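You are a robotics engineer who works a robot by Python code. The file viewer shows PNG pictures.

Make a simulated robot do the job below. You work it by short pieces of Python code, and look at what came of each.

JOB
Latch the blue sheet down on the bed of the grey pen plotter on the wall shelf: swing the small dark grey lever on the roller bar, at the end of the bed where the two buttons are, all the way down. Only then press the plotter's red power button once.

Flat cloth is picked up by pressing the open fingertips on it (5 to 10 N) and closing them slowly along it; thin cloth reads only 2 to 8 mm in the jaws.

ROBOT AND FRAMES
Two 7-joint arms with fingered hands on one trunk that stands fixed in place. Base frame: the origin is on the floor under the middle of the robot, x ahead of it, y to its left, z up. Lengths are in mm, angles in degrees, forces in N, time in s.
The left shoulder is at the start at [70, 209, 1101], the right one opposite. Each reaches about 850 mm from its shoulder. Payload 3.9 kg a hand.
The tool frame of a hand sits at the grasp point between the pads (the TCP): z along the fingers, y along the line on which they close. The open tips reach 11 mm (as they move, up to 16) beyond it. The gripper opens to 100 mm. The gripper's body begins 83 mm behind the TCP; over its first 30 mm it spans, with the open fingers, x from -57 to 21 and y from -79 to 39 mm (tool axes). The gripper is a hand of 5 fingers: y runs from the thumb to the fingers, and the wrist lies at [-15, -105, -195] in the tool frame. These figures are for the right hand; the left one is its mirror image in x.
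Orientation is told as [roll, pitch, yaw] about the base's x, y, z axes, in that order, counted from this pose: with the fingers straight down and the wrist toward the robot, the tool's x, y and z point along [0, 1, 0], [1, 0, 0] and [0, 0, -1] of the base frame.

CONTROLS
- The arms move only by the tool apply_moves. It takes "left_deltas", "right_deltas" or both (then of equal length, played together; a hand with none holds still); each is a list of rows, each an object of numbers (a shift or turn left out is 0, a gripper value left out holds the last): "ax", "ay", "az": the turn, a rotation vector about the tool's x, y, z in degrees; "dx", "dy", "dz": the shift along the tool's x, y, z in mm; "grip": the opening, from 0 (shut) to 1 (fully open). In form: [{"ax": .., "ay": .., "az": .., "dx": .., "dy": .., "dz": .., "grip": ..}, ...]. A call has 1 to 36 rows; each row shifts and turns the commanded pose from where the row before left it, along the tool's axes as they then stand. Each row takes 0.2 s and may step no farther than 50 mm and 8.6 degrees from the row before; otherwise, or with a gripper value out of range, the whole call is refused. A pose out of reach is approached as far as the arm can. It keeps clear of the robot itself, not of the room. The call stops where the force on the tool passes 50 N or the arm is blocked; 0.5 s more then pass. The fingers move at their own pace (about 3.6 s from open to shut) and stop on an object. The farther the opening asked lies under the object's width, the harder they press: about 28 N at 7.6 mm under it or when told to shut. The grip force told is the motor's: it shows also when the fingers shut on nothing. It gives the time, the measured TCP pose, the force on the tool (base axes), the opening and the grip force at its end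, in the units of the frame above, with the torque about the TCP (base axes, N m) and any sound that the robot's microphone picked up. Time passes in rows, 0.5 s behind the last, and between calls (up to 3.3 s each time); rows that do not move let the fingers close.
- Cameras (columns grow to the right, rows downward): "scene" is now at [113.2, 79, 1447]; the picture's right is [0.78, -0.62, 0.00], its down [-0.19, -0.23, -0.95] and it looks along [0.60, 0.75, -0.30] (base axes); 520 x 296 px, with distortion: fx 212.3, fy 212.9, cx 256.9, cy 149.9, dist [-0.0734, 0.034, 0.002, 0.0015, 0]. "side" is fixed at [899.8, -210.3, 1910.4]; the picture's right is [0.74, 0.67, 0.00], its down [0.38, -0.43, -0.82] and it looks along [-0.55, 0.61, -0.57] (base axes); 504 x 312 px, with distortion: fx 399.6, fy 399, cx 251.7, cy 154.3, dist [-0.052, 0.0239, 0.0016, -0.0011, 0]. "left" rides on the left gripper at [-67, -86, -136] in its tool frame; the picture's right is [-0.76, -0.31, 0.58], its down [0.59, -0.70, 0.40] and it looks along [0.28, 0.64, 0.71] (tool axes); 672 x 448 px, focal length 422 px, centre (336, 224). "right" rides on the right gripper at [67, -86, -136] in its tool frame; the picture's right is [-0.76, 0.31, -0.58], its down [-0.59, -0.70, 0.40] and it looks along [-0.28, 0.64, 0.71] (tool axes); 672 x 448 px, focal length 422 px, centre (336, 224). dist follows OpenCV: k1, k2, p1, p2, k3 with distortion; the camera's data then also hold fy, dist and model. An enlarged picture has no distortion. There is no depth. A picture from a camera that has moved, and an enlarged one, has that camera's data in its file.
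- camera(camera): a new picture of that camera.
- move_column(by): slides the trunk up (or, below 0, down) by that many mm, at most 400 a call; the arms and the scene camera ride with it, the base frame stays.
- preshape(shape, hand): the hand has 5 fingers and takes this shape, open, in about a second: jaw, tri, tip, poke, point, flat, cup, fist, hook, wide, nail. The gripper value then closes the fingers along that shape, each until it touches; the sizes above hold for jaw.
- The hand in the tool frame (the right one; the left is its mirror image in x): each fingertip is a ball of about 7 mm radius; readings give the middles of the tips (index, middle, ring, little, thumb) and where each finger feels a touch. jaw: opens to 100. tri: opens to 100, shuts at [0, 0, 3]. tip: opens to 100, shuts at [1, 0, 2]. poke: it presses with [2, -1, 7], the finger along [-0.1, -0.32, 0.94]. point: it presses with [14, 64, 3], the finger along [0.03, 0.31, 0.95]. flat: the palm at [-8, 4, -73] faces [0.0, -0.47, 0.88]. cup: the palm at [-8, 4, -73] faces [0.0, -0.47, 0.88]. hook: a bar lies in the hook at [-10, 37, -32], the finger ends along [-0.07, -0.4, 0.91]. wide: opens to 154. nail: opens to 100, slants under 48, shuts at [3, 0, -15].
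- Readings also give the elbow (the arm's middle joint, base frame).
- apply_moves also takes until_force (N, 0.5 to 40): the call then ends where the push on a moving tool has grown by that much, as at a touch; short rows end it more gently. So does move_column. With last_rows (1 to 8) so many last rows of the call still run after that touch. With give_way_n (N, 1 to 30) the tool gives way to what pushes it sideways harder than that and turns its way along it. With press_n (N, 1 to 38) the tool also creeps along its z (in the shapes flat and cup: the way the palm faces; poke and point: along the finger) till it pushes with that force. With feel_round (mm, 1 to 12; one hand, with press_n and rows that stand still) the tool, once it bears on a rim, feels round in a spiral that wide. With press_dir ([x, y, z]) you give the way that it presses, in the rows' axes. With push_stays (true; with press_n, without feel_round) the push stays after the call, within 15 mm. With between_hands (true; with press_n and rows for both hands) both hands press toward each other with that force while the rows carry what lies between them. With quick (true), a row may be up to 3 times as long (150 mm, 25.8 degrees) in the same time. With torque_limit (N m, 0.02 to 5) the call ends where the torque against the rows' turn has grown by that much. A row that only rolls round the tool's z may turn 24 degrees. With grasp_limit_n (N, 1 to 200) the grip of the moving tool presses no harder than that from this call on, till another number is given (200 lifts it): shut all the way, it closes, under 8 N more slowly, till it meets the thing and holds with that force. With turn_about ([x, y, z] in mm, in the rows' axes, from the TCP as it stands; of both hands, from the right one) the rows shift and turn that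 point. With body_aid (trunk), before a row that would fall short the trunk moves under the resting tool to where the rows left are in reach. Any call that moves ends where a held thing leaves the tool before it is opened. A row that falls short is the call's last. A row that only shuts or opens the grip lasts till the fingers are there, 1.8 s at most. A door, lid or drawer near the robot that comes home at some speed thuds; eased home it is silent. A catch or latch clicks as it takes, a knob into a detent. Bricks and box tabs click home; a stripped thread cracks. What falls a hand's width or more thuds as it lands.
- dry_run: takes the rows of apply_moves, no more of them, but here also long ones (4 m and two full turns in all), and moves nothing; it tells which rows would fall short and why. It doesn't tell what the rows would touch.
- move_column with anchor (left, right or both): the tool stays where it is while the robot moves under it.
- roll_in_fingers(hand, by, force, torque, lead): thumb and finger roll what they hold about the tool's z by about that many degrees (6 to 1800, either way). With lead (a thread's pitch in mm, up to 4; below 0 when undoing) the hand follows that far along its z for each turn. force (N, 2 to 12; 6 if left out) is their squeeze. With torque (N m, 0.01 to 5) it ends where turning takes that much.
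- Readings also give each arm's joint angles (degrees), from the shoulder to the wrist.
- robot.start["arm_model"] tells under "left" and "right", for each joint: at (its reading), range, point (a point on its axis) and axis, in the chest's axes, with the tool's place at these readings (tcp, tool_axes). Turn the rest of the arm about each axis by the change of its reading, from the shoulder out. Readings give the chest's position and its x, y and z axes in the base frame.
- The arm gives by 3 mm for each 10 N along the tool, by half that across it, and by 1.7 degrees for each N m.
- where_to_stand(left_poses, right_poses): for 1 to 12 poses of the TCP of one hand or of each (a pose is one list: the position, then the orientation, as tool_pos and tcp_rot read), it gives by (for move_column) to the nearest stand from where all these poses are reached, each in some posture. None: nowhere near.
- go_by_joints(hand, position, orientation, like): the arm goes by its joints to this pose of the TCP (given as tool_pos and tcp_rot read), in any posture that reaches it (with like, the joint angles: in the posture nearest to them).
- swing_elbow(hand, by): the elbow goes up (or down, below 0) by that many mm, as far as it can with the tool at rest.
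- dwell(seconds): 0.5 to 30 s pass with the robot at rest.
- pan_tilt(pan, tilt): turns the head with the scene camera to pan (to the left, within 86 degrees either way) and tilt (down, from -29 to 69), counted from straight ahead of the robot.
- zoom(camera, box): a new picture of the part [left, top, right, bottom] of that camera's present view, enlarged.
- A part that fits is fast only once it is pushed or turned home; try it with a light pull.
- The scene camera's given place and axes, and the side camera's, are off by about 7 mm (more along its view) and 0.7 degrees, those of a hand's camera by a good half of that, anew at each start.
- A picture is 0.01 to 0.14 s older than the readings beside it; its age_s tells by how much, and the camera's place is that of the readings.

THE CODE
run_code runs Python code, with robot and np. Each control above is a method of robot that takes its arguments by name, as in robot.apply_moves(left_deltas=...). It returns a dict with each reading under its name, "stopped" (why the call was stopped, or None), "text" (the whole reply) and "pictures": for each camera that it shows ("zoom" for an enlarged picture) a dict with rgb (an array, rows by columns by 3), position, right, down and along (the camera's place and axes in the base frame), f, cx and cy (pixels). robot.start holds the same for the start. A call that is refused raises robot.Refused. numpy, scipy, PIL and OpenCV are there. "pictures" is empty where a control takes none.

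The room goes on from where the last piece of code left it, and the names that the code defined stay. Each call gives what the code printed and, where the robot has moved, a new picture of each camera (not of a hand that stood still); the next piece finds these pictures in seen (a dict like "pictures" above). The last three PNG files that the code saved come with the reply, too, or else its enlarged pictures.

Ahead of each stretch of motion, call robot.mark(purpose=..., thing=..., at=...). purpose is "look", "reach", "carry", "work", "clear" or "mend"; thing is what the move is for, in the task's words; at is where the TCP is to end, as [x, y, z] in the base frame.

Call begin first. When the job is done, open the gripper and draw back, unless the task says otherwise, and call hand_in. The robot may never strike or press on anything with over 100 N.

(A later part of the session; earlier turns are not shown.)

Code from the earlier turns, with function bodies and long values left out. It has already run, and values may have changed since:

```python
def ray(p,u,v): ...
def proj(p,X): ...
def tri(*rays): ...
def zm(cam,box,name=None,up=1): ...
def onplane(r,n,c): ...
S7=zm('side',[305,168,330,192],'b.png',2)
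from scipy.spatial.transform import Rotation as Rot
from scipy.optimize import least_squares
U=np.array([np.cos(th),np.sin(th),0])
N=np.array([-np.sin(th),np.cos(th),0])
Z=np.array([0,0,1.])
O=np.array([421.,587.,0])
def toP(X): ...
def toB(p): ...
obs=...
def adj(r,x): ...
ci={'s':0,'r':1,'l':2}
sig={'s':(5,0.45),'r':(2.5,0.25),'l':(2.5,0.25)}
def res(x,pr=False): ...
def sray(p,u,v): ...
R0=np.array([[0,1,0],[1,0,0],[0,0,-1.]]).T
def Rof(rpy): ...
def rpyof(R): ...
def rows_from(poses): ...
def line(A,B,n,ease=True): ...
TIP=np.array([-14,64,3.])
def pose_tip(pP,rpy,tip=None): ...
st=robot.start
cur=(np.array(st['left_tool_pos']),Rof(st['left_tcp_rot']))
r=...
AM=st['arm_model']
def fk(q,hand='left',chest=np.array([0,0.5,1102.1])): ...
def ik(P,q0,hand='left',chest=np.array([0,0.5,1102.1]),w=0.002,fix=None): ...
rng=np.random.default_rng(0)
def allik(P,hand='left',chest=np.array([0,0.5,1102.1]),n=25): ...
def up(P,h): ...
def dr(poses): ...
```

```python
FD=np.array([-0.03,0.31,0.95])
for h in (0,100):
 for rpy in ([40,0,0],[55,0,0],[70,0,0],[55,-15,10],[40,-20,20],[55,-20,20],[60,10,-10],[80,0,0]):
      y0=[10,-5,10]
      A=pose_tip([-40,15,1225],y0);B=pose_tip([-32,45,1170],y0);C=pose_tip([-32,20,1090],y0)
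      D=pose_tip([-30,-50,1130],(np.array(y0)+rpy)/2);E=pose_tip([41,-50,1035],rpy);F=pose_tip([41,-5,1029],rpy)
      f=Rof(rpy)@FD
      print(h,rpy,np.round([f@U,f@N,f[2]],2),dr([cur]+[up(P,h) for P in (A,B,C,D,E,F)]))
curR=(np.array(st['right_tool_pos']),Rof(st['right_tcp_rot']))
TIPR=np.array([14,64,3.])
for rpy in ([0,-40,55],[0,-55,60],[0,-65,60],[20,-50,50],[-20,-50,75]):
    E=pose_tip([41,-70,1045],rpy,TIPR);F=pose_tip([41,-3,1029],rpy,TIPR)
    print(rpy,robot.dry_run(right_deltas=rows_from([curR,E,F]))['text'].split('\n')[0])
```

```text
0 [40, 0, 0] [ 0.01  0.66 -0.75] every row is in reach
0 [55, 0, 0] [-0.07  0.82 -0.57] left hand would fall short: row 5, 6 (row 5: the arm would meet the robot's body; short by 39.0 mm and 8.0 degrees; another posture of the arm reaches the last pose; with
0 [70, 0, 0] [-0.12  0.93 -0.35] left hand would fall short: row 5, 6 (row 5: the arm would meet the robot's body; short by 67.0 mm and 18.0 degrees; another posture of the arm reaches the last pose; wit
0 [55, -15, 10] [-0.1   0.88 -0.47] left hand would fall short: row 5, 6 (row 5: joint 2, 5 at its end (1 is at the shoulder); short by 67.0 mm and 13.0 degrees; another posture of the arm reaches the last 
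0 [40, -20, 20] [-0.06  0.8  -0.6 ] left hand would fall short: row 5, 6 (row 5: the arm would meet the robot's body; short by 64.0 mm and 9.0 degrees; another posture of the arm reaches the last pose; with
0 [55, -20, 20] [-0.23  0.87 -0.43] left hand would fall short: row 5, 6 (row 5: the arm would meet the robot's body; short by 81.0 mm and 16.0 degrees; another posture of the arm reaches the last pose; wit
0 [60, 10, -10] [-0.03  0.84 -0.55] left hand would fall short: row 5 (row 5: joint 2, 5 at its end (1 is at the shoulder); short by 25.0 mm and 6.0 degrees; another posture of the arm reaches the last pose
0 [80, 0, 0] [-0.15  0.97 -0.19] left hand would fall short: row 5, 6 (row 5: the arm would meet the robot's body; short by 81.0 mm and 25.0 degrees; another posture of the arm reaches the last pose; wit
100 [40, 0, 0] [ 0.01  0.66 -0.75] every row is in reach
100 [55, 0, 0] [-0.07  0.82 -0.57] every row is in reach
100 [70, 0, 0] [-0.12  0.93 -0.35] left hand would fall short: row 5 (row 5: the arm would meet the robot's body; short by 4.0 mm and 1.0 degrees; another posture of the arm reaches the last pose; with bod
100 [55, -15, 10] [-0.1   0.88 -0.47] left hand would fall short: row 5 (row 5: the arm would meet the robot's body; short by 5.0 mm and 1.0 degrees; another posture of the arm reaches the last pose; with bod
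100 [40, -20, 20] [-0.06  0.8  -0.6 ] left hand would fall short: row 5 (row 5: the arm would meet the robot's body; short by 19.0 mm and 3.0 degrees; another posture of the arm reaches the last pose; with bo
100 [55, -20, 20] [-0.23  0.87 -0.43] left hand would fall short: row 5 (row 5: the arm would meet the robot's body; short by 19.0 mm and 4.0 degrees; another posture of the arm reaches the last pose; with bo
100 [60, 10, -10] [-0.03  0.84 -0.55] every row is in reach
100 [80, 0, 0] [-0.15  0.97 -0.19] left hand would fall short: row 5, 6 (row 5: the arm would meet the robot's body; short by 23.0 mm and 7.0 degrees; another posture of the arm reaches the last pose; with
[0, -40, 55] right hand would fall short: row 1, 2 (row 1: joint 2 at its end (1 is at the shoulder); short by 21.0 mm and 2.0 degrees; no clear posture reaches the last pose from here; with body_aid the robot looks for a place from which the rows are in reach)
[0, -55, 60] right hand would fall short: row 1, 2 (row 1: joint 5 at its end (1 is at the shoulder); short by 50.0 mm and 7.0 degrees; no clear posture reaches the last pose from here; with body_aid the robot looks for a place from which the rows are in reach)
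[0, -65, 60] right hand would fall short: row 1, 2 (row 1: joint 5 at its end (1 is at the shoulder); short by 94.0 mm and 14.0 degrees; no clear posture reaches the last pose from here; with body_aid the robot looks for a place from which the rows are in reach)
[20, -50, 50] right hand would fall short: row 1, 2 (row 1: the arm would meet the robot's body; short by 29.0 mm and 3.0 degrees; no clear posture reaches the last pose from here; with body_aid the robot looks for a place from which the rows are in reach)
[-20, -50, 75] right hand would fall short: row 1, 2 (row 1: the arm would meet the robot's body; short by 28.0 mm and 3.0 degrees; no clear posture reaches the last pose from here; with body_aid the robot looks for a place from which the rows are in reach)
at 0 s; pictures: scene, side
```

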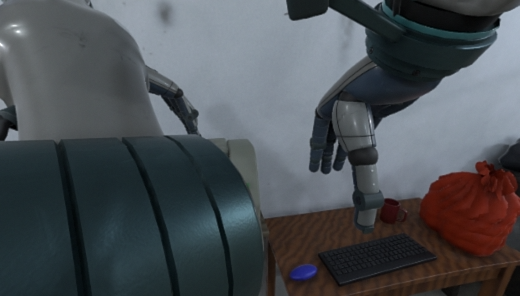

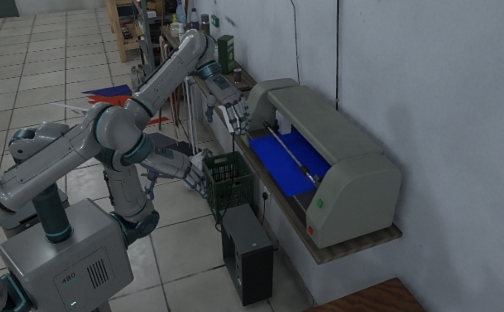

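```python
for h,h2 in ((120,220),(130,240)):
 for y0 in ([0,-15,38],[8,-12,35],[0,-20,35]):
  for rpy in ([0,-45,50],[15,-45,45],[25,-45,35],[0,-55,55],[20,-50,40]):
      A=pose_tip([-35,0,1230],y0);B=pose_tip([-32,45,1170],y0);C=pose_tip([-32,20,1085],y0)
      D=pose_tip([-25,-35,1135],(np.array(y0)+rpy)/2);E=pose_tip([41,-55,1035],rpy);F=pose_tip([41,-5,1029],rpy)
      f=Rof(rpy)@FD
      print(h,y0,rpy,np.round([f@U,f@N,f[2]],2),dr([cur]+[up(P,h) for P in (A,B,C,D)]+[up(P,h2) for P in (E,F)])[:125])
```

```text
120 [0, -15, 38] [0, -45, 50] [ 0.23  0.86 -0.45] left hand would fall short: row 5 (row 5: the arm would meet the robot's body; short by 9.0 mm and 2.0 degrees; another postu
120 [0, -15, 38] [15, -45, 45] [ 0.06  0.9  -0.44] left hand would fall short: row 5 (row 5: the arm would meet the robot's body; short by 24.0 mm and 6.0 degrees; another post
120 [0, -15, 38] [25, -45, 35] [ 0.06  0.91 -0.4 ] left hand would fall short: row 5 (row 5: the arm would meet the robot's body; short by 22.0 mm and 6.0 degrees; another post
120 [0, -15, 38] [0, -55, 55] [ 0.16  0.94 -0.29] left hand would fall short: row 5, 6 (row 5: the arm would meet the robot's body; short by 34.0 mm and 9.0 degrees; another p
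120 [0, -15, 38] [20, -50, 40] [ 0.07  0.94 -0.34] left hand would fall short: row 5 (row 5: the arm would meet the robot's body; short by 26.0 mm and 7.0 degrees; another post
120 [8, -12, 35] [0, -45, 50] [ 0.23  0.86 -0.45] left hand would fall short: row 5 (row 5: the arm would meet the robot's body; short by 9.0 mm and 2.0 degrees; another postu
120 [8, -12, 35] [15, -45, 45] [ 0.06  0.9  -0.44] left hand would fall short: row 5 (row 5: the arm would meet the robot's body; short by 17.0 mm and 4.0 degrees; another post
120 [8, -12, 35] [25, -45, 35] [ 0.06  0.91 -0.4 ] left hand would fall short: row 5 (row 5: the arm would meet the robot's body; short by 9.0 mm and 2.0 degrees; another postu
120 [8, -12, 35] [0, -55, 55] [ 0.16  0.94 -0.29] left hand would fall short: row 5, 6 (row 5: the arm would meet the robot's body; short by 35.0 mm and 11.0 degrees; another 
120 [8, -12, 35] [20, -50, 40] [ 0.07  0.94 -0.34] left hand would fall short: row 5 (row 5: the arm would meet the robot's body; short by 16.0 mm and 4.0 degrees; another post
120 [0, -20, 35] [0, -45, 50] [ 0.23  0.86 -0.45] left hand would fall short: row 5 (row 5: the arm would meet the robot's body; short by 10.0 mm and 2.0 degrees; another post
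120 [0, -20, 35] [15, -45, 45] [ 0.06  0.9  -0.44] left hand would fall short: row 5 (row 5: the arm would meet the robot's body; short by 19.0 mm and 4.0 degrees; another post
120 [0, -20, 35] [25, -45, 35] [ 0.06  0.91 -0.4 ] left hand would fall short: row 5 (row 5: the arm would meet the robot's body; short by 22.0 mm and 5.0 degrees; another post
120 [0, -20, 35] [0, -55, 55] [ 0.16  0.94 -0.29] left hand would fall short: row 5, 6 (row 5: the arm would meet the robot's body; short by 35.0 mm and 9.0 degrees; another p
120 [0, -20, 35] [20, -50, 40] [ 0.07  0.94 -0.34] left hand would fall short: row 5 (row 5: the arm would meet the robot's body; short by 26.0 mm and 6.0 degrees; another post
130 [0, -15, 38] [0, -45, 50] [ 0.23  0.86 -0.45] every row is in reach
130 [0, -15, 38] [15, -45, 45] [ 0.06  0.9  -0.44] left hand would fall short: row 5 (row 5: joint 2, 3 at its end (1 is at the shoulder); short by 13.0 mm and 3.0 degrees; ano
130 [0, -15, 38] [25, -45, 35] [ 0.06  0.91 -0.4 ] left hand would fall short: row 5 (row 5: the arm would meet the robot's body; short by 12.0 mm and 3.0 degrees; another post
130 [0, -15, 38] [0, -55, 55] [ 0.16  0.94 -0.29] left hand would fall short: row 5 (row 5: the arm would meet the robot's body; short by 26.0 mm and 7.0 degrees; another post
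130 [0, -15, 38] [20, -50, 40] [ 0.07  0.94 -0.34] left hand would fall short: row 5 (row 5: the arm would meet the robot's body; short by 24.0 mm and 6.0 degrees; another post
130 [8, -12, 35] [0, -45, 50] [ 0.23  0.86 -0.45] every row is in reach
130 [8, -12, 35] [15, -45, 45] [ 0.06  0.9  -0.44] left hand would fall short: row 5 (row 5: joint 2, 3 at its end (1 is at the shoulder); short by 8.0 mm and 2.0 degrees; anot
130 [8, -12, 35] [25, -45, 35] [ 0.06  0.91 -0.4 ] left hand would fall short: row 5 (row 5: the arm would meet the robot's body; short by 12.0 mm and 3.0 degrees; another post
130 [8, -12, 35] [0, -55, 55] [ 0.16  0.94 -0.29] left hand would fall short: row 5 (row 5: the arm would meet the robot's body; short by 27.0 mm and 8.0 degrees; another post
130 [8, -12, 35] [20, -50, 40] [ 0.07  0.94 -0.34] left hand would fall short: row 5 (row 5: joint 2, 3 at its end (1 is at the shoulder); short by 13.0 mm and 3.0 degrees; ano
130 [0, -20, 35] [0, -45, 50] [ 0.23  0.86 -0.45] every row is in reach
130 [0, -20, 35] [15, -45, 45] [ 0.06  0.9  -0.44] left hand would fall short: row 5 (row 5: joint 2, 3 at its end (1 is at the shoulder); short by 12.0 mm and 3.0 degrees; ano
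130 [0, -20, 35] [25, -45, 35] [ 0.06  0.91 -0.4 ] left hand would fall short: row 5 (row 5: the arm would meet the robot's body; short by 11.0 mm and 3.0 degrees; another post
130 [0, -20, 35] [0, -55, 55] [ 0.16  0.94 -0.29] left hand would fall short: row 5 (row 5: the arm would meet the robot's body; short by 31.0 mm and 8.0 degrees; another post
130 [0, -20, 35] [20, -50, 40] [ 0.07  0.94 -0.34] left hand would fall short: row 5 (row 5: the arm would meet the robot's body; short by 24.0 mm and 6.0 degrees; another post
at 0 s; pictures: scene, side
```

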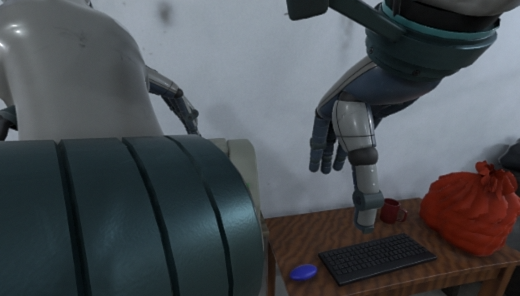

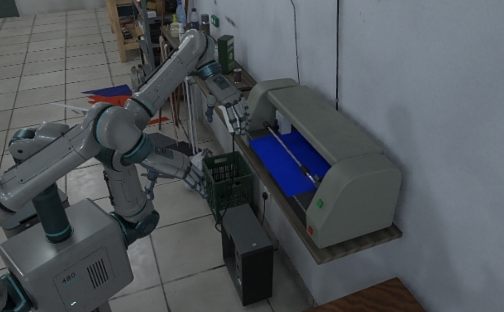

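```python
y0=[0,-18,38]
A=pose_tip([-33,20,1212],y0)
robot.mark(purpose='reach',thing='small dark grey lever on the roller bar',at=[float(v) for v in A[0].round(0)])
r=robot.preshape(shape='point',hand='left');print(r['text'])
r=robot.move_column(by=-140);print(r['text'])
H1=zm('side',[180,70,280,190],'a.png',2)
```

```text
t: 1.6
left_tool_pos: [206.1, 447.2, 1357.3]
left_tcp_rot: [0.2, 0.0, 0.0]
left_ft_force: [-0.2, 1.3, -0.7]
left_moment: [0.0, 0.0, 0.01]
left_grip_width: 0.0
left_gripper_force: 0.0
left_shape: point
left_fingertips: [[-14.0, 64.5, -4.8], [10.2, -16.2, -37.7], [23.5, -21.1, -44.3], [35.2, -17.6, -45.7], [-18.6, 31.7, -23.7]]
left_joint angles: [169.6, -13.7, -98.2, 79.7, 108.4, -146.4, -18.6]
left_elbow: [115.9, 168.7, 1383.2]
right_tool_pos: [312.5, 191.2, 1341.6]
right_tcp_rot: [0.0, 0.0, 55.5]
right_ft_force: [-0.2, -0.4, 0.1]
right_moment: [0.02, -0.01, 0.0]
right_grip_width: 99.7
right_gripper_force: 0.1
right_shape: jaw
right_fingertips: [[5.8, 54.8, -0.5], [-11.3, 56.8, 3.9], [-28.5, 57.0, -0.3], [-42.9, 53.5, -21.3], [0.3, -58.7, 3.2]]
right_joint angles: [164.4, 0.2, 77.0, 62.4, 2.2, -92.3, 41.0]
right_elbow: [153.9, -177.0, 1376.4]
trunk travel left (down, up): [-743.0, 97.0]
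chest position: [-0.1, 0.5, 1102.1]
chest axes: [[1.0, 0.0, 0.0001], [0.0, 1.0, 0.0], [-0.0001, 0.0, 1.0]]
head pan, tilt: [51.4, 17.4]
t: 3.9
left_tool_pos: [206.9, 447.8, 1218.9]
left_tcp_rot: [0.3, 0.0, 0.0]
left_ft_force: [0.3, 0.4, 0.0]
left_moment: [-0.03, 0.0, 0.02]
left_grip_width: 0.0
left_gripper_force: 0.0
left_shape: point
left_fingertips: [[-13.8, 62.9, -3.4], [9.8, -19.1, -44.5], [23.1, -22.3, -50.9], [34.0, -20.5, -53.7], [-17.7, 30.1, -24.1]]
left_joint angles: [169.7, -13.7, -98.2, 79.7, 108.4, -146.4, -18.6]
left_elbow: [119.5, 170.4, 1241.6]
right_tool_pos: [310.9, 192.2, 1203.1]
right_tcp_rot: [0.0, 0.0, 55.5]
right_ft_force: [-0.2, -0.5, 0.8]
right_moment: [-0.01, -0.05, -0.02]
right_grip_width: 99.7
right_gripper_force: 0.0
right_shape: jaw
right_fingertips: [[5.8, 54.8, -0.5], [-11.3, 56.8, 3.9], [-28.5, 57.0, -0.3], [-42.9, 53.5, -21.3], [0.3, -58.7, 3.2]]
right_joint angles: [164.4, 0.1, 77.0, 62.2, 2.2, -92.4, 41.0]
right_elbow: [153.7, -178.8, 1236.2]
trunk travel left (down, up): [-603.0, 237.0]
chest position: [-0.0, -1.0, 961.7]
chest axes: [[1.0, 0.0, 0.0001], [0.0, 1.0, 0.0001], [-0.0001, -0.0001, 1.0]]
head pan, tilt: [51.4, 17.4]
at 4 s; pictures: scene, right, left, side, a.png
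```

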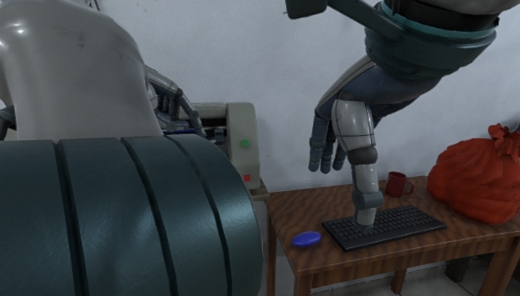

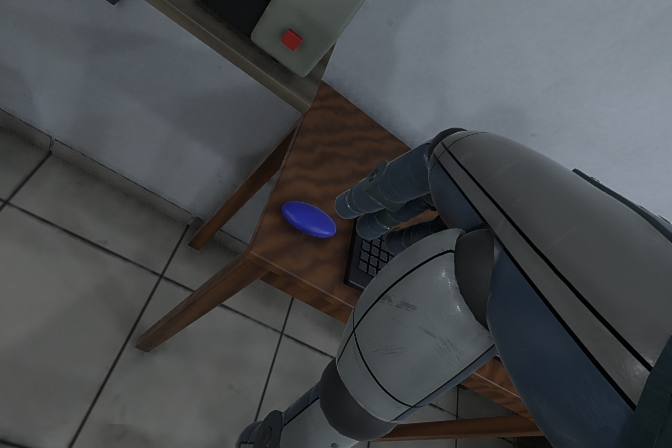

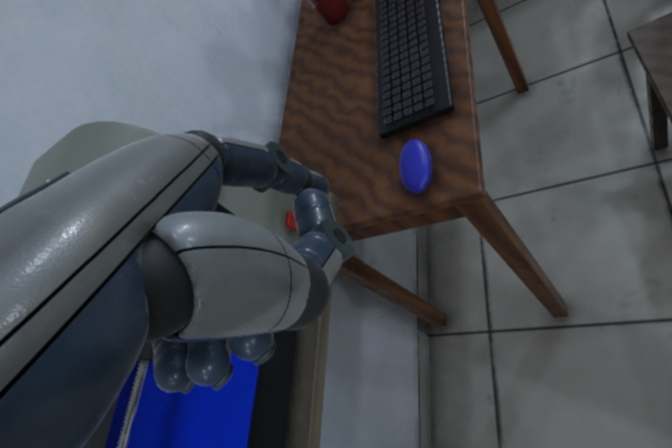

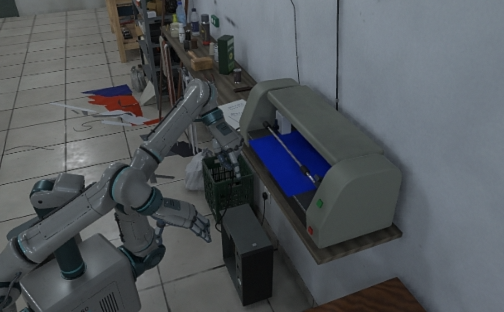

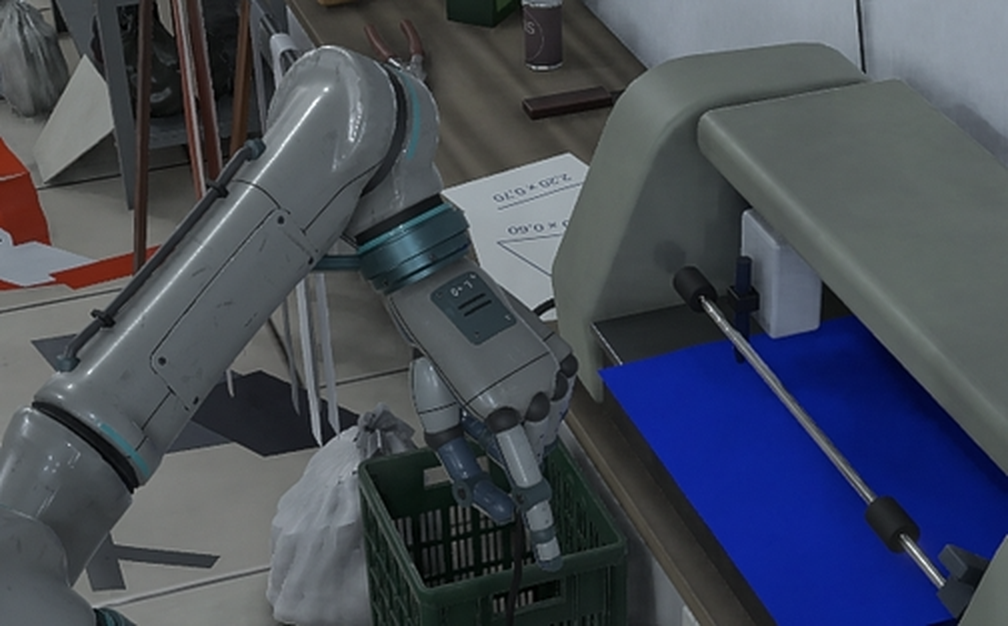

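```python
C1=zm('scene',[190,100,270,150],'a.png',2)
C2=zm('scene',[215,135,275,200],'b.png',2)
R3=zm('right',[230,0,350,90],'c.png',1)
```

```text
at 4 s; pictures: a.png, b.png, c.png
```

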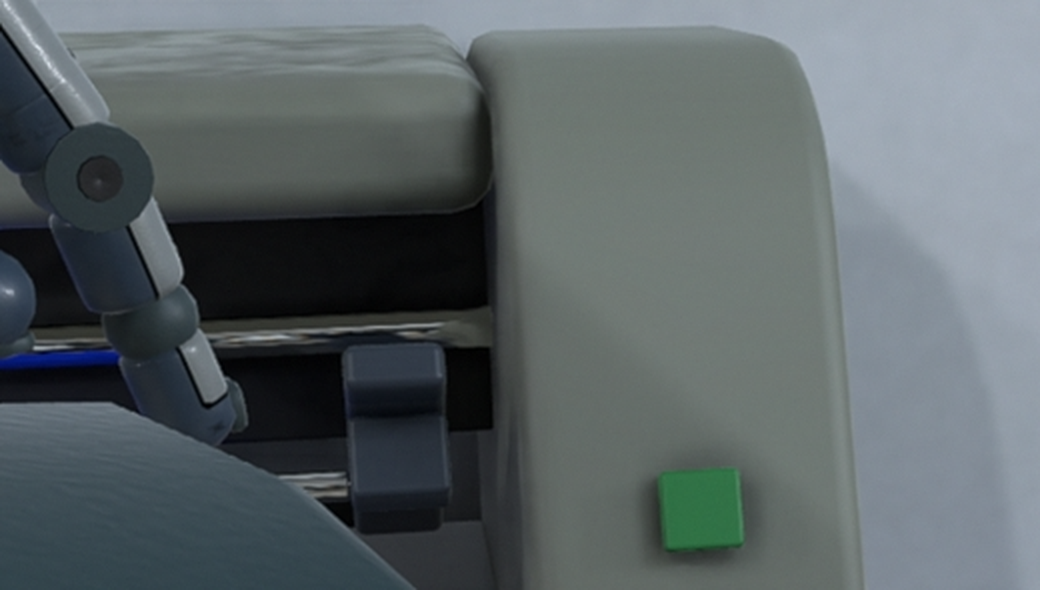

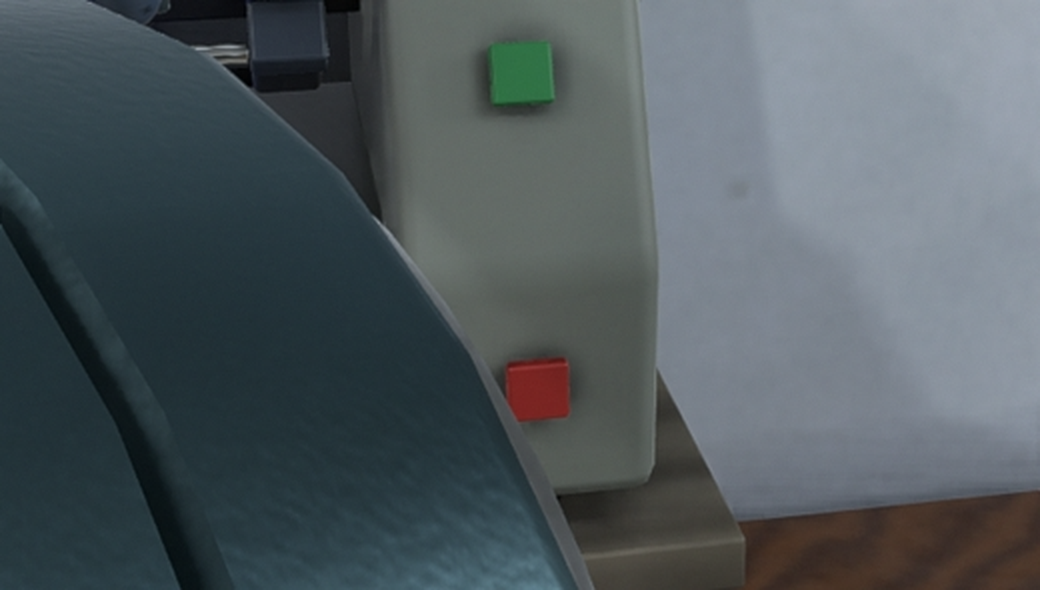

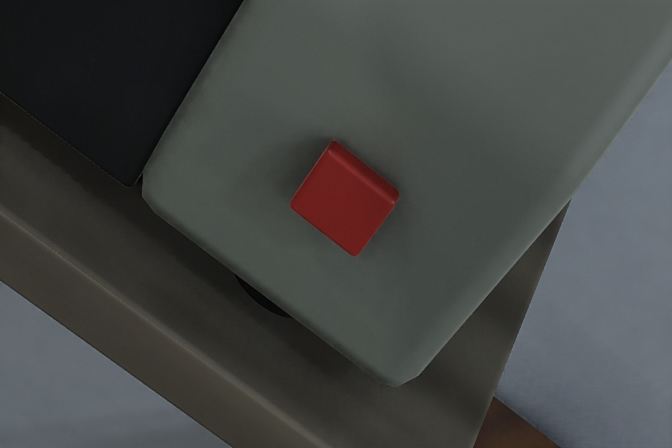

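```python
def pose(r,h='left'): return np.array(r[h+'_tool_pos']),Rof(r[h+'_tcp_rot'])
def tipB(r,i=0): p,R=pose(r);return p+R@np.array(r['left_fingertips'][i])
print(proj(C1,tipB(r))*2,proj(H1,tipB(r))*2,proj(H1,tipB(r,4))*2, proj(seen['left'],tipB(r)))
obs['red']+=[('c',C2,538/2,391/2),('r',R3,343,203)]
obs['green']+=[('c',C1,702/2,508/2)]
obs['block']+=[('c',C1,448/2,492/2)]
obs['tabR']=[('s',S7,540/2,275/2),('c',C1,440/2,347/2)]
obs['tabL']=[('s',S7,452/2,167/2),('c',C1,346/2,350/2)]
obs['blockL']=[('s',S7,395/2,412/2),('c',C1,354/2,496/2)]
ci['c']=3;sig['c']=(5,0.45)
known=[('c',C1,195/2,405/2,tipB(r)),('s',H1,547/2,557/2,tipB(r))]
def res2(x,pr=False):
    out=list(res(x,pr))
    for c,p,u,v,X in known:
        o,d=adj(ray(p,u,v),x[6*ci[c]:6*ci[c]+6]);e=np.cross(X-o,d);out+=list(e/1.2)
        if pr:print('known',c,np.linalg.norm(e).round(1))
    return np.array(out)
sol=least_squares(res2,np.zeros(24)).x;print(sol.reshape(-1,6).round(2));_=res2(sol,True)
```

```text
[197.57415482 389.87549207] [546.29201334 531.87782247] [497.11716051 480.89921516] [314.10493157 178.36096815]
[[-2.82  2.57  0.74  0.37  0.34  0.01]
 [ 1.14 -0.35  2.75  0.03 -0.19 -0.06]
 [ 0.71 -0.13  0.75 -0.01 -0.1  -0.12]
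 [ 3.11  2.45  0.66  0.22  0.23  0.25]]
red [ 450.5  554.1 1039.6] [  41.2  -15.9 1039.6] [0.0, 0.6, 0.2, 0.2, 0.4]
green [ 459.8  572.5 1142.3] [  41.2    4.8 1142.3] [0.3, 0.7, 0.4]
sheet [ 328.3  599.7 1076.4] [ -88.3  -30.8 1076.4] [0.4, 0.2, 0.2]
bedcheek [ 415.6  579.5 1073.6] [  -1.4   -9.2 1073.6] [0.3, 0.3]
inner [422.3 585.  994.8] [  2.1  -1.2 994.8] [1.1, 1.2, 0.6]
bedsheet [ 338.1  617.1 1075.3] [ -87.6  -10.8 1075.3] [1.0, 0.3, 0.8]
block [ 417.3  623.7 1143.5] [ -19.9   31.  1143.5] [0.4, 0.5, 0.2]
tabR [ 417.9  625.6 1180.9] [ -20.2   33.  1180.9] [0.3, 0.3]
tabL [ 398.   636.9 1180.5] [ -43.1   34.1 1180.5] [0.3, 0.3]
blockL [ 395.8  634.1 1144.1] [ -43.8   30.6 1144.1] [0.2, 0.2]
known c 0.8
known s 0.9
at 4 s; pictures: none, as the robot has not moved
```

```python
TIP=np.array([-13.8,62.9,-3.4])
A=pose_tip([-32,38,1212],y0)
rows=rows_from(line(pose(r),A,10))
d=robot.dry_run(left_deltas=rows);print(d['text'])
if 'every row' in d['text']:
    robot.mark(purpose='reach',thing='small dark grey lever on the roller bar',at=[float(v) for v in A[0].round(0)])
    r=robot.apply_moves(left_deltas=rows);print(r['text']);print(toP(tipB(r)))
    C3=zm('scene',[180,90,270,150],'a.png',2)
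    H2=zm('side',[285,145,345,200],'b.png',2)
    L3=zm('left',[250,120,430,260],'c.png',1)
```

```text
every row is in reach
left fingertips at the last pose, as now bent (base frame): [[409.0, 634.0, 1210.0], [323.0, 598.0, 1225.0], [311.0, 605.0, 1229.0], [305.0, 615.0, 1233.0], [382.0, 608.0, 1220.0]]
t: 6.4
left_tool_pos: [355.5, 607.3, 1187.1]
left_tcp_rot: [-0.1, -17.6, 37.9]
left_ft_force: [0.9, -0.4, 0.0]
left_moment: [0.03, -0.03, 0.01]
left_grip_width: 0.0
left_gripper_force: 0.0
left_shape: point
left_fingertips: [[-13.8, 62.9, -3.4], [9.8, -19.1, -44.5], [23.1, -22.3, -50.9], [34.0, -20.5, -53.7], [-17.7, 30.1, -24.1]]
left_joint angles: [139.4, -2.8, -112.0, 81.0, 116.6, -99.2, -24.1]
left_elbow: [250.4, 221.9, 1188.4]
right_tool_pos: [312.6, 190.3, 1201.4]
right_tcp_rot: [0.0, 0.0, 55.5]
right_ft_force: [0.2, 0.5, 0.2]
right_moment: [0.02, 0.04, 0.01]
right_grip_width: 99.7
right_gripper_force: 0.0
right_shape: jaw
right_fingertips: [[5.8, 54.8, -0.5], [-11.3, 56.8, 3.9], [-28.5, 57.0, -0.3], [-42.9, 53.5, -21.3], [0.3, -58.7, 3.2]]
right_joint angles: [164.4, 0.2, 77.0, 62.3, 2.2, -92.4, 41.0]
right_elbow: [151.4, -182.2, 1234.5]
left joints allow a turn about the tool's z of: [70.0, -10.0]
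trunk travel left (down, up): [-603.0, 237.0]
chest position: [0.4, -1.6, 961.3]
chest axes: [[1.0, 0.0, -0.0001], [0.0, 1.0, 0.0001], [0.0001, -0.0001, 1.0]]
head pan, tilt: [51.4, 17.4]
[ -30.1   35.9 1209.4]
at 6 s; pictures: scene, left, side, a.png, b.png, c.png
```

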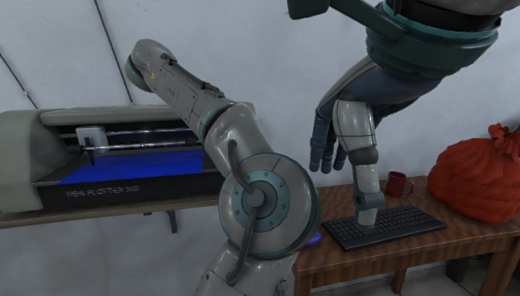

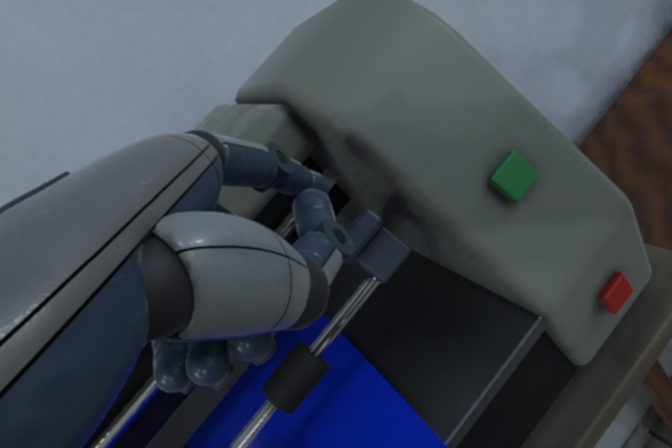

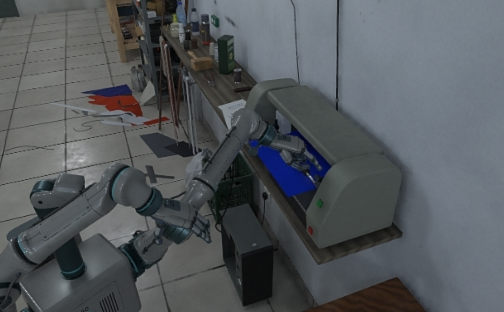

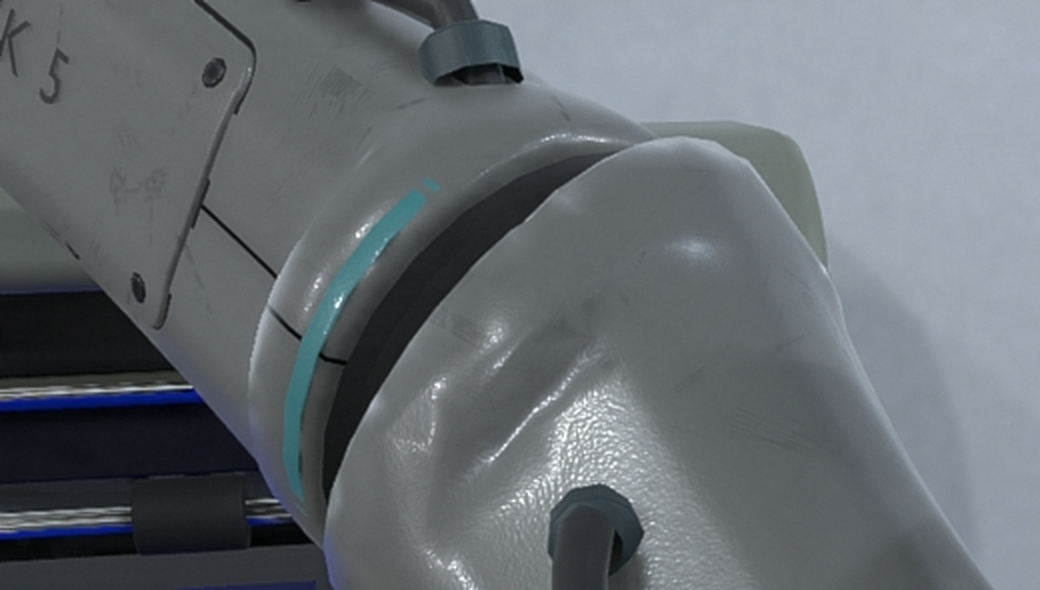

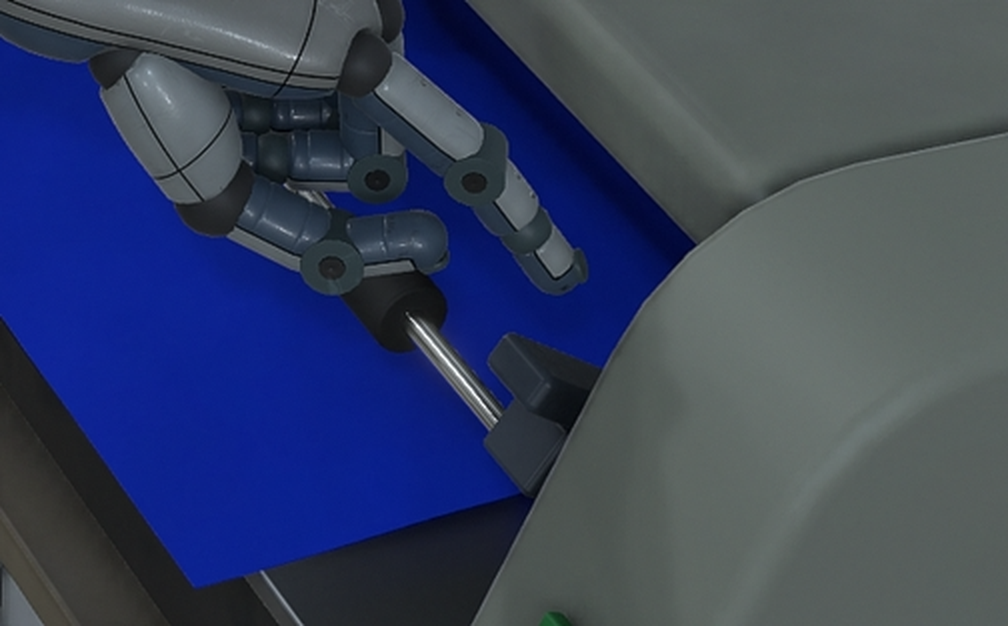

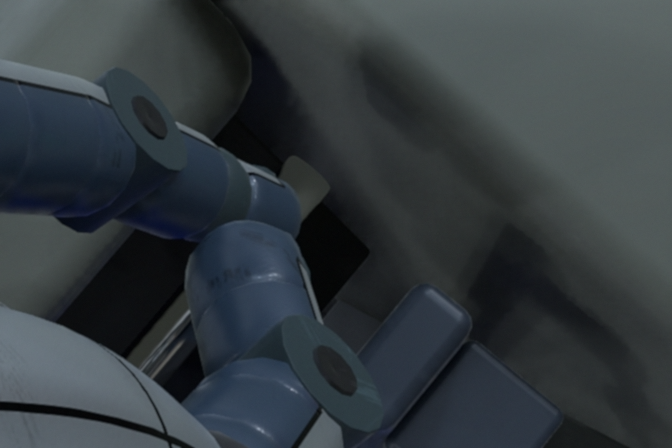

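```python
L4=zm('left',[470,130,660,380],'a.png',1)
L5=zm('left',[330,190,440,300],'b.png',1)
C4=zm('scene',[20,100,230,230],'c.png',2)
rA=r
print(proj(L3,tipB(r)))
```

```text
[259.43689943 186.64601936]
at 6 s; pictures: a.png, b.png, c.png
```

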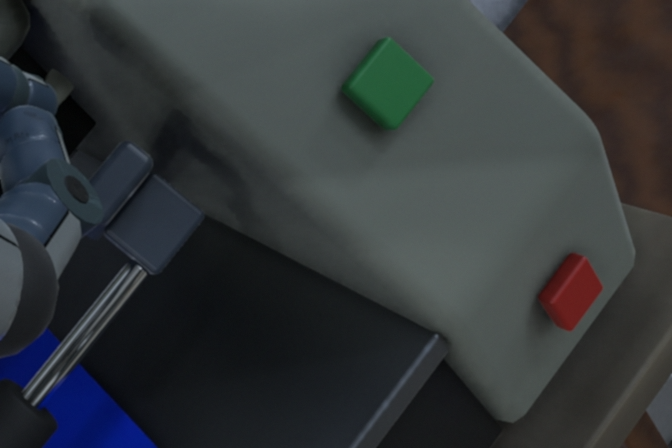

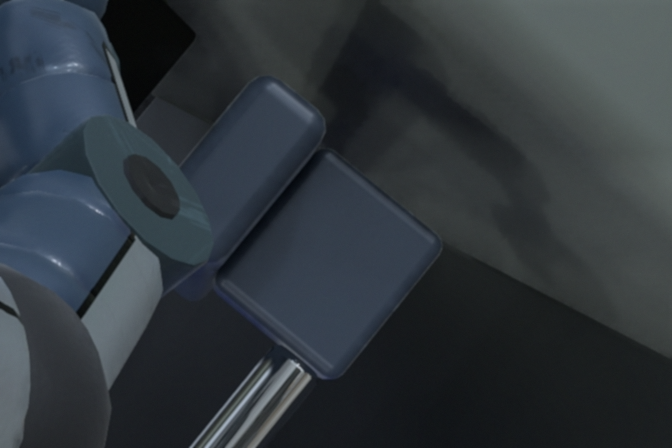

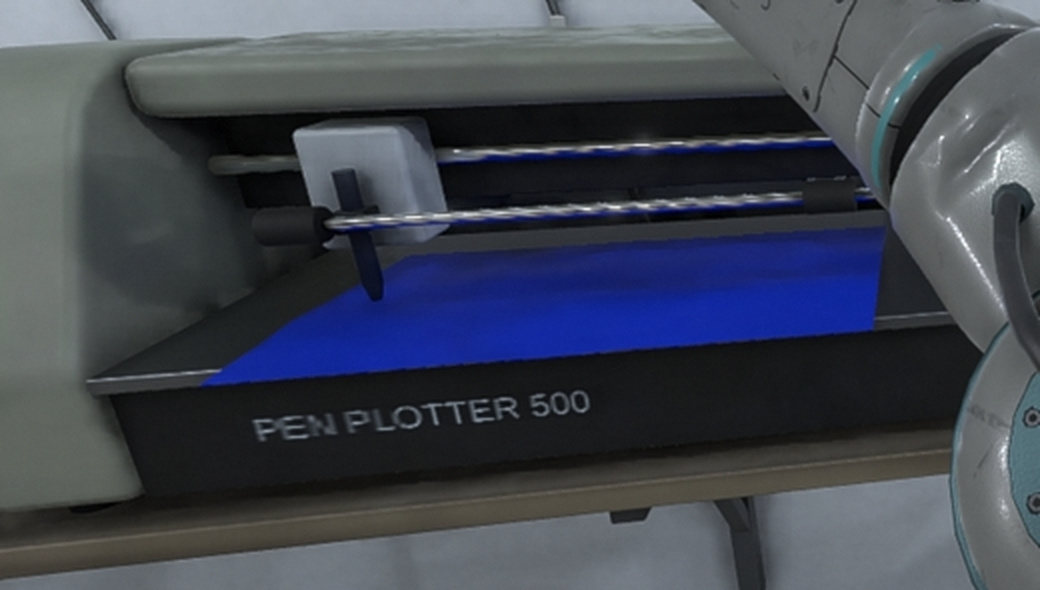

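```python
def aray(c,p,u,v,x):
    o,d=ray(p,u,v);M=np.array([p['right'],p['down'],p['along']]).T
    xx=x[6*ci[c]:6*ci[c]+6]
    return o+M@xx[:3],Rot.from_rotvec(M@np.radians(xx[3:6])).apply(d)
obs['red']+=[('l',L4,575,292)]
obs['green']+=[('l',L4,391,80)]
obs['bedcheek']+=[('l',L4,441,337)]
obs['block']+=[('l',L5,439,243)]
obs['blockL']+=[('l',L5,331,375)]
obs['tabR']+=[('l',L5,266,78)]
obs['blockUR']=[('l',L5,329,152),('s',S7,585/2,395/2),('c',C1,444/2,415/2)]
obs['tabLowR']=[('l',L5,323,122),('s',S7,503/2,336/2),('c',C1,443/2,385/2)]
known+=[('s',H2,555/2,268/2,tipB(rA)),('l',L3,263,206,tipB(rA))]
def res3(x,pr=False):
    out=[]
    for k,l in obs.items():
        rs=[aray(c,p,u,v,x) for c,p,u,v in l]
        X,e=tri(*rs)
        if pr:print(k,X.round(1),toP(X),e);PT[k]=toP(X)
        for o,d in rs: out+=list(np.cross(X-o,d)/0.8)
    for c,i in ci.items():
        out+=list(x[6*i:6*i+3]/sig[c][0])+list(x[6*i+3:6*i+6]/sig[c][1])
    for c,p,u,v,X in known:
        o,d=aray(c,p,u,v,x);e=np.cross(X-o,d);out+=list(e/1.0)
        if pr:print('known',c,np.linalg.norm(e).round(1))
    return np.array(out)
PT={}
sol=least_squares(res3,np.zeros(24)).x;print(sol.reshape(-1,6).round(2));_=res3(sol,True)
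def T(*l):
    X,e=tri(*[aray(c,p,u,v,sol) for c,p,u,v in l]);return toP(X),e
def onU(c,p,u,v,uu): return toP(onplane(aray(c,p,u,v,sol),U,O@U+uu))
def onZ(c,p,u,v,zz): return toP(onplane(aray(c,p,u,v,sol),Z,zz))
print('root',T(('c',C1,358/2,531/2),('l',L5,195,300)), onU('l',L5,195,300,-43),onU('c',C1,358/2,531/2,-43),onU('c',C1,442/2,529/2,-20))
print('tab top left edge',onU('s',S7,462/2,163/2,PT['tabL'][0]),onU('s',S7,660/2,243/2,PT['tabL'][0]))
print('bar',T(('s',S7,424/2,365/2),('l',L5,293,360)))
print('roller',T(('s',S7,235/2,138/2),('l',L4,32,398)))
```

```text
[[ 0.64 -2.74  5.82  0.49 -0.09  0.17]
 [ 2.14 -0.45 -1.43 -0.01  0.15 -0.05]
 [-0.28 -3.33 -0.76 -0.1   0.08 -0.09]
 [ 1.79 -2.7   3.52 -0.12 -0.45  0.14]]
red [ 449.2  552.9 1039.6] [  40.6  -17.5 1039.6] [0.0, 0.6, 0.4, 0.1, 0.3, 0.1]
green [ 458.8  571.5 1141.9] [  40.7    3.4 1141.9] [0.2, 0.7, 0.4, 0.2]
sheet [ 327.5  598.4 1076.3] [ -88.5  -32.3 1076.3] [0.3, 0.2, 0.1]
bedcheek [ 413.9  577.9 1073.9] [  -2.2  -11.4 1073.9] [0.2, 0.7, 0.7]
inner [421.  583.7 994.8] [  1.6  -3.  994.8] [1.1, 1.2, 0.6]
bedsheet [ 337.1  615.9 1075.1] [ -87.8  -12.3 1075.1] [1.0, 0.4, 0.9]
block [ 416.3  622.9 1142.9] [ -20.5   29.9 1142.9] [0.2, 0.5, 0.2, 0.2]
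tabR [ 416.8  625.  1180.1] [ -21.    32.  1180.1] [0.1, 0.3, 0.3]
tabL [ 397.1  636.2 1179.9] [ -43.6   32.9 1179.9] [0.4, 0.4]
blockL [ 394.9  633.2 1143.6] [ -44.2   29.3 1143.6] [0.1, 0.2, 0.2]
blockUR [ 420.6  631.5 1160.6] [ -20.6   39.5 1160.6] [0.4, 0.2, 0.3]
tabLowR [ 415.1  621.4 1171.7] [ -20.9   27.9 1171.7] [0.1, 0.6, 0.6]
known c 0.9
known s 1.1
known s 0.4
known l 0.5
root (array([ -44.1,  115.4, 1109.9]), [0.1, 0.1]) [ -43.   134.  1097.2] [ -43.  -161.9 1188.2] [ -20.   121.6 1107.2]
tab top left edge [ -43.6   34.3 1179.6] [ -43.6   62.6 1159.9]
bar (array([ -45.8,   33.3, 1147.8]), [0.5, 0.5])
roller (array([ -97.5,   36. , 1145. ]), [0.1, 0.1])
at 6 s; pictures: none, as the robot has not moved
```

```python
print(robot.dry_run(left_deltas=[{'dx':0}])['text'])
c=robot.camera(camera='left');print(c['text']);p=c['pictures']['left'];print(p['position'],pose(r)[0]+pose(r)[1]@np.array([-67,-86,-136]))
piv=np.array([140.,1102.]);b0=np.array([48.,1178.]);rad=np.linalg.norm(b0-piv);a0=np.arctan2(b0[1]-piv[1],piv[0]-b0[0])
pts=[(36.4,1210),(39.5,1206),(42.3,1202),(44.7,1197.6),(46.7,1193),(48,1188),(48.6,1183),(48,1178)]
a=a0
while pts[-1][1]>1106:
    a-=(5.0 if pts[-1][1]>1128 else 2.2)/rad
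    pts.append((piv[0]-rad*np.cos(a),piv[1]+rad*np.sin(a)))
print(len(pts),np.round(pts,1).tolist())
rows=rows_from([pose_tip([-32.2,n,z_],y0) for n,z_ in pts])
print(robot.dry_run(left_deltas=rows)['text'])
```

```text
every row is in reach
left fingertips at the last pose, as now bent (base frame): [[409.0, 634.0, 1210.0], [323.0, 598.0, 1225.0], [311.0, 605.0, 1229.0], [305.0, 615.0, 1233.0], [382.0, 608.0, 1220.0]]
taken
[ 297.9  478.5 1290. ] [ 299.34973604  478.98058338 1290.84138603]
29 [[36.4, 1210.0], [39.5, 1206.0], [42.3, 1202.0], [44.7, 1197.6], [46.7, 1193.0], [48.0, 1188.0], [48.6, 1183.0], [48.0, 1178.0], [44.9, 1174.1], [42.0, 1170.0], [39.2, 1165.9], [36.6, 1161.6], [34.2, 1157.2], [32.0, 1152.7], [30.0, 1148.2], [28.1, 1143.5], [26.5, 1138.8], [25.0, 1134.0], [23.8, 1129.2], [22.8, 1124.3], [22.4, 1122.1], [22.0, 1119.9], [21.7, 1117.7], [21.4, 1115.6], [21.2, 1113.4], [21.0, 1111.2], [20.9, 1109.0], [20.8, 1106.8], [20.7, 1104.6]]
every row is in reach
left fingertips at the last pose, as now bent (base frame): [[402.0, 620.0, 1104.0], [316.0, 584.0, 1119.0], [304.0, 591.0, 1124.0], [298.0, 600.0, 1128.0], [375.0, 594.0, 1114.0]]
at 6 s; pictures: scene, side
```

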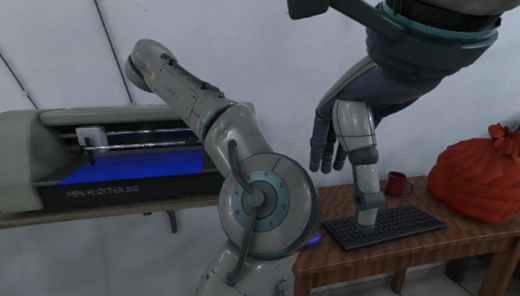

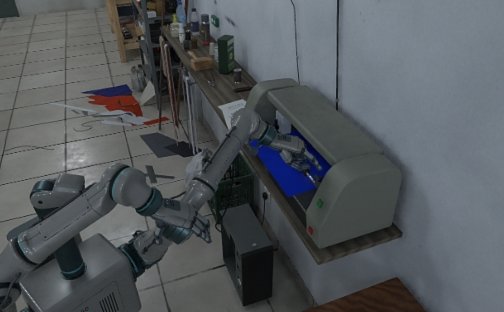

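```python
robot.mark(purpose='work',thing='small dark grey lever on the roller bar',at=[float(v) for v in pose_tip([-32.2,21.5,1116],y0)[0].round(0)])
r=robot.apply_moves(left_deltas=rows,until_force=12);print(r['text']);print(toP(tipB(r)))
H3=zm('side',[280,155,340,210],'a.png',2)
L6=zm('left',[250,110,450,290],'b.png',1)
C5=zm('scene',[20,100,230,230],'c.png',2)
```

```text
t: 13.3
left_tool_pos: [347.4, 594.4, 1093.5]
left_tcp_rot: [-0.4, -19.8, 38.6]
left_ft_force: [0.2, 2.1, 8.2]
left_moment: [0.14, -0.42, 0.07]
left_grip_width: 0.0
left_gripper_force: 0.2
left_shape: point
left_fingertips: [[-14.1, 64.0, -3.6], [9.8, -19.1, -44.5], [23.1, -22.3, -50.9], [34.0, -20.5, -53.7], [-17.7, 30.1, -24.1]]
left_touch: [[-14.4, 61.5, 0.0], -, -, -, -]
left_joint angles: [127.4, -8.6, -112.4, 104.5, 128.8, -97.9, -38.1]
left_elbow: [292.8, 193.2, 1145.0]
right_tool_pos: [312.1, 190.5, 1201.0]
right_tcp_rot: [0.0, -0.1, 55.5]
right_ft_force: [-0.9, 0.5, -0.6]
right_moment: [-0.02, 0.01, -0.02]
right_grip_width: 99.7
right_gripper_force: 0.0
right_shape: jaw
right_fingertips: [[5.8, 54.8, -0.5], [-11.3, 56.8, 3.9], [-28.5, 57.0, -0.3], [-42.9, 53.5, -21.3], [0.3, -58.7, 3.2]]
right_joint angles: [164.4, 0.2, 77.0, 62.4, 2.1, -92.3, 41.0]
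right_elbow: [153.0, -181.7, 1236.1]
left joints allow a turn about the tool's z of: [0.0, -140.0]
trunk travel left (down, up): [-603.0, 237.0]
chest position: [-0.1, -2.0, 961.8]
chest axes: [[1.0, -0.0001, 0.0005], [0.0001, 1.0, 0.0006], [-0.0005, -0.0006, 1.0]]
head pan, tilt: [51.4, 17.4]
stopped in row 28 (left hand): the force on the tool changed by as much as was asked; the commanded pose now lies on the row's line, as far along as the tool got
[ -31.8   21.1 1118.7]
at 13 s; pictures: scene, left, side, a.png, b.png, c.png
```

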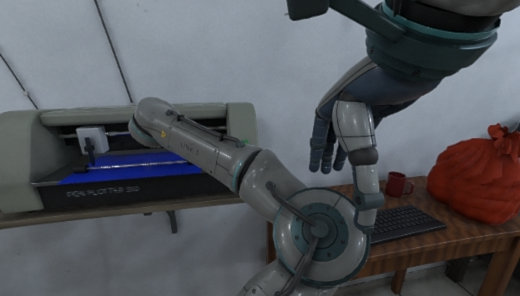

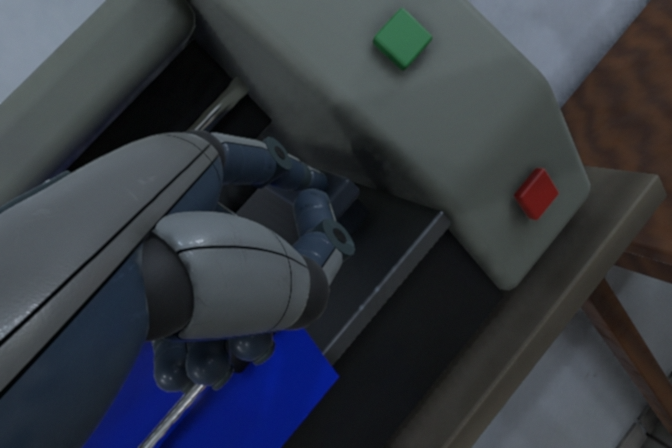

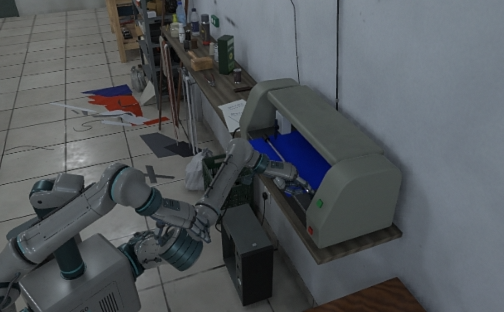

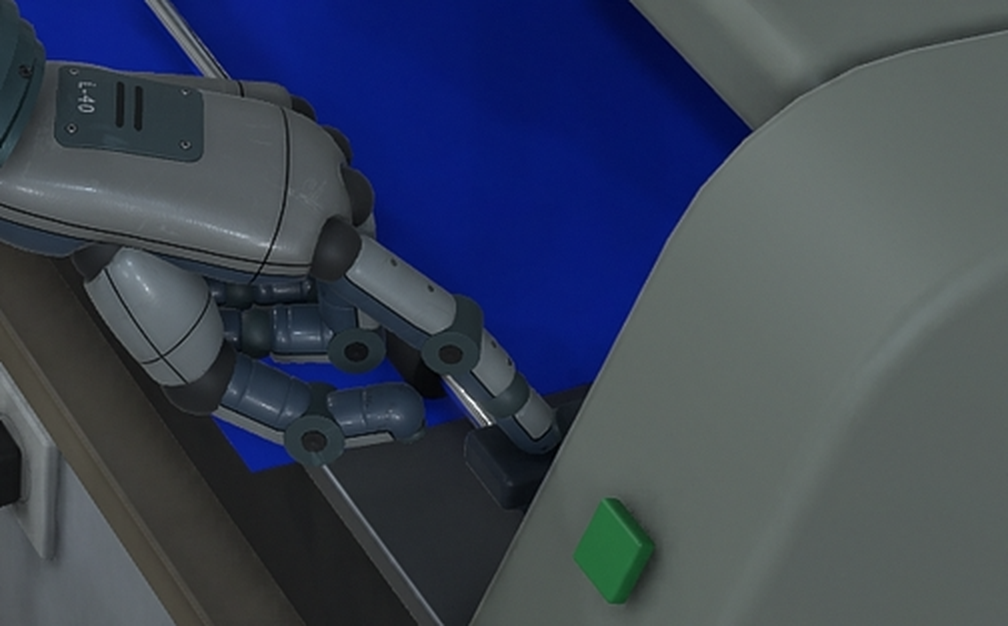

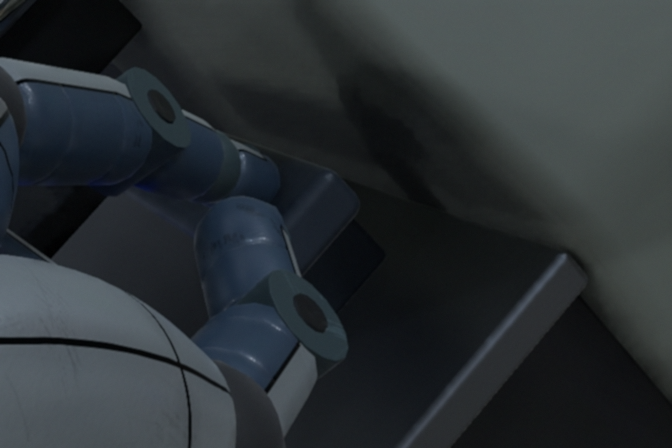

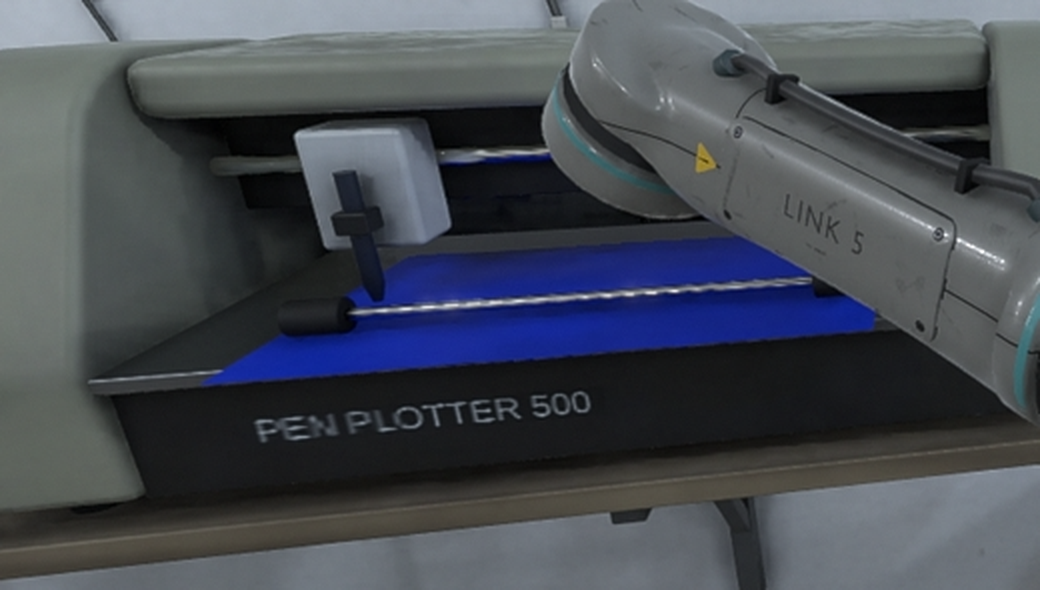

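```python
H4=zm('side',[250,122,290,152],'a.png',2)
C6=zm('scene',[60,152,105,182],'b.png',2)
print(T(('l',L6,330,176),('s',H3,508/2,485/2)), onU('l',L6,330,176,-21),onU('l',L6,385,256,-20.5))
print(onU('s',H3,470/2,432/2,-43.6),onU('s',H3,578/2,402/2,-43.6))
```

```text
(array([ -21.3,   10.1, 1112.8]), [0.6, 0.6]) [ -21.    13.2 1112. ] [ -20.5   31.2 1080.8]
[ -43.6   10.1 1113.2] [ -43.6   43.4 1113.8]
at 13 s; pictures: a.png, b.png
```

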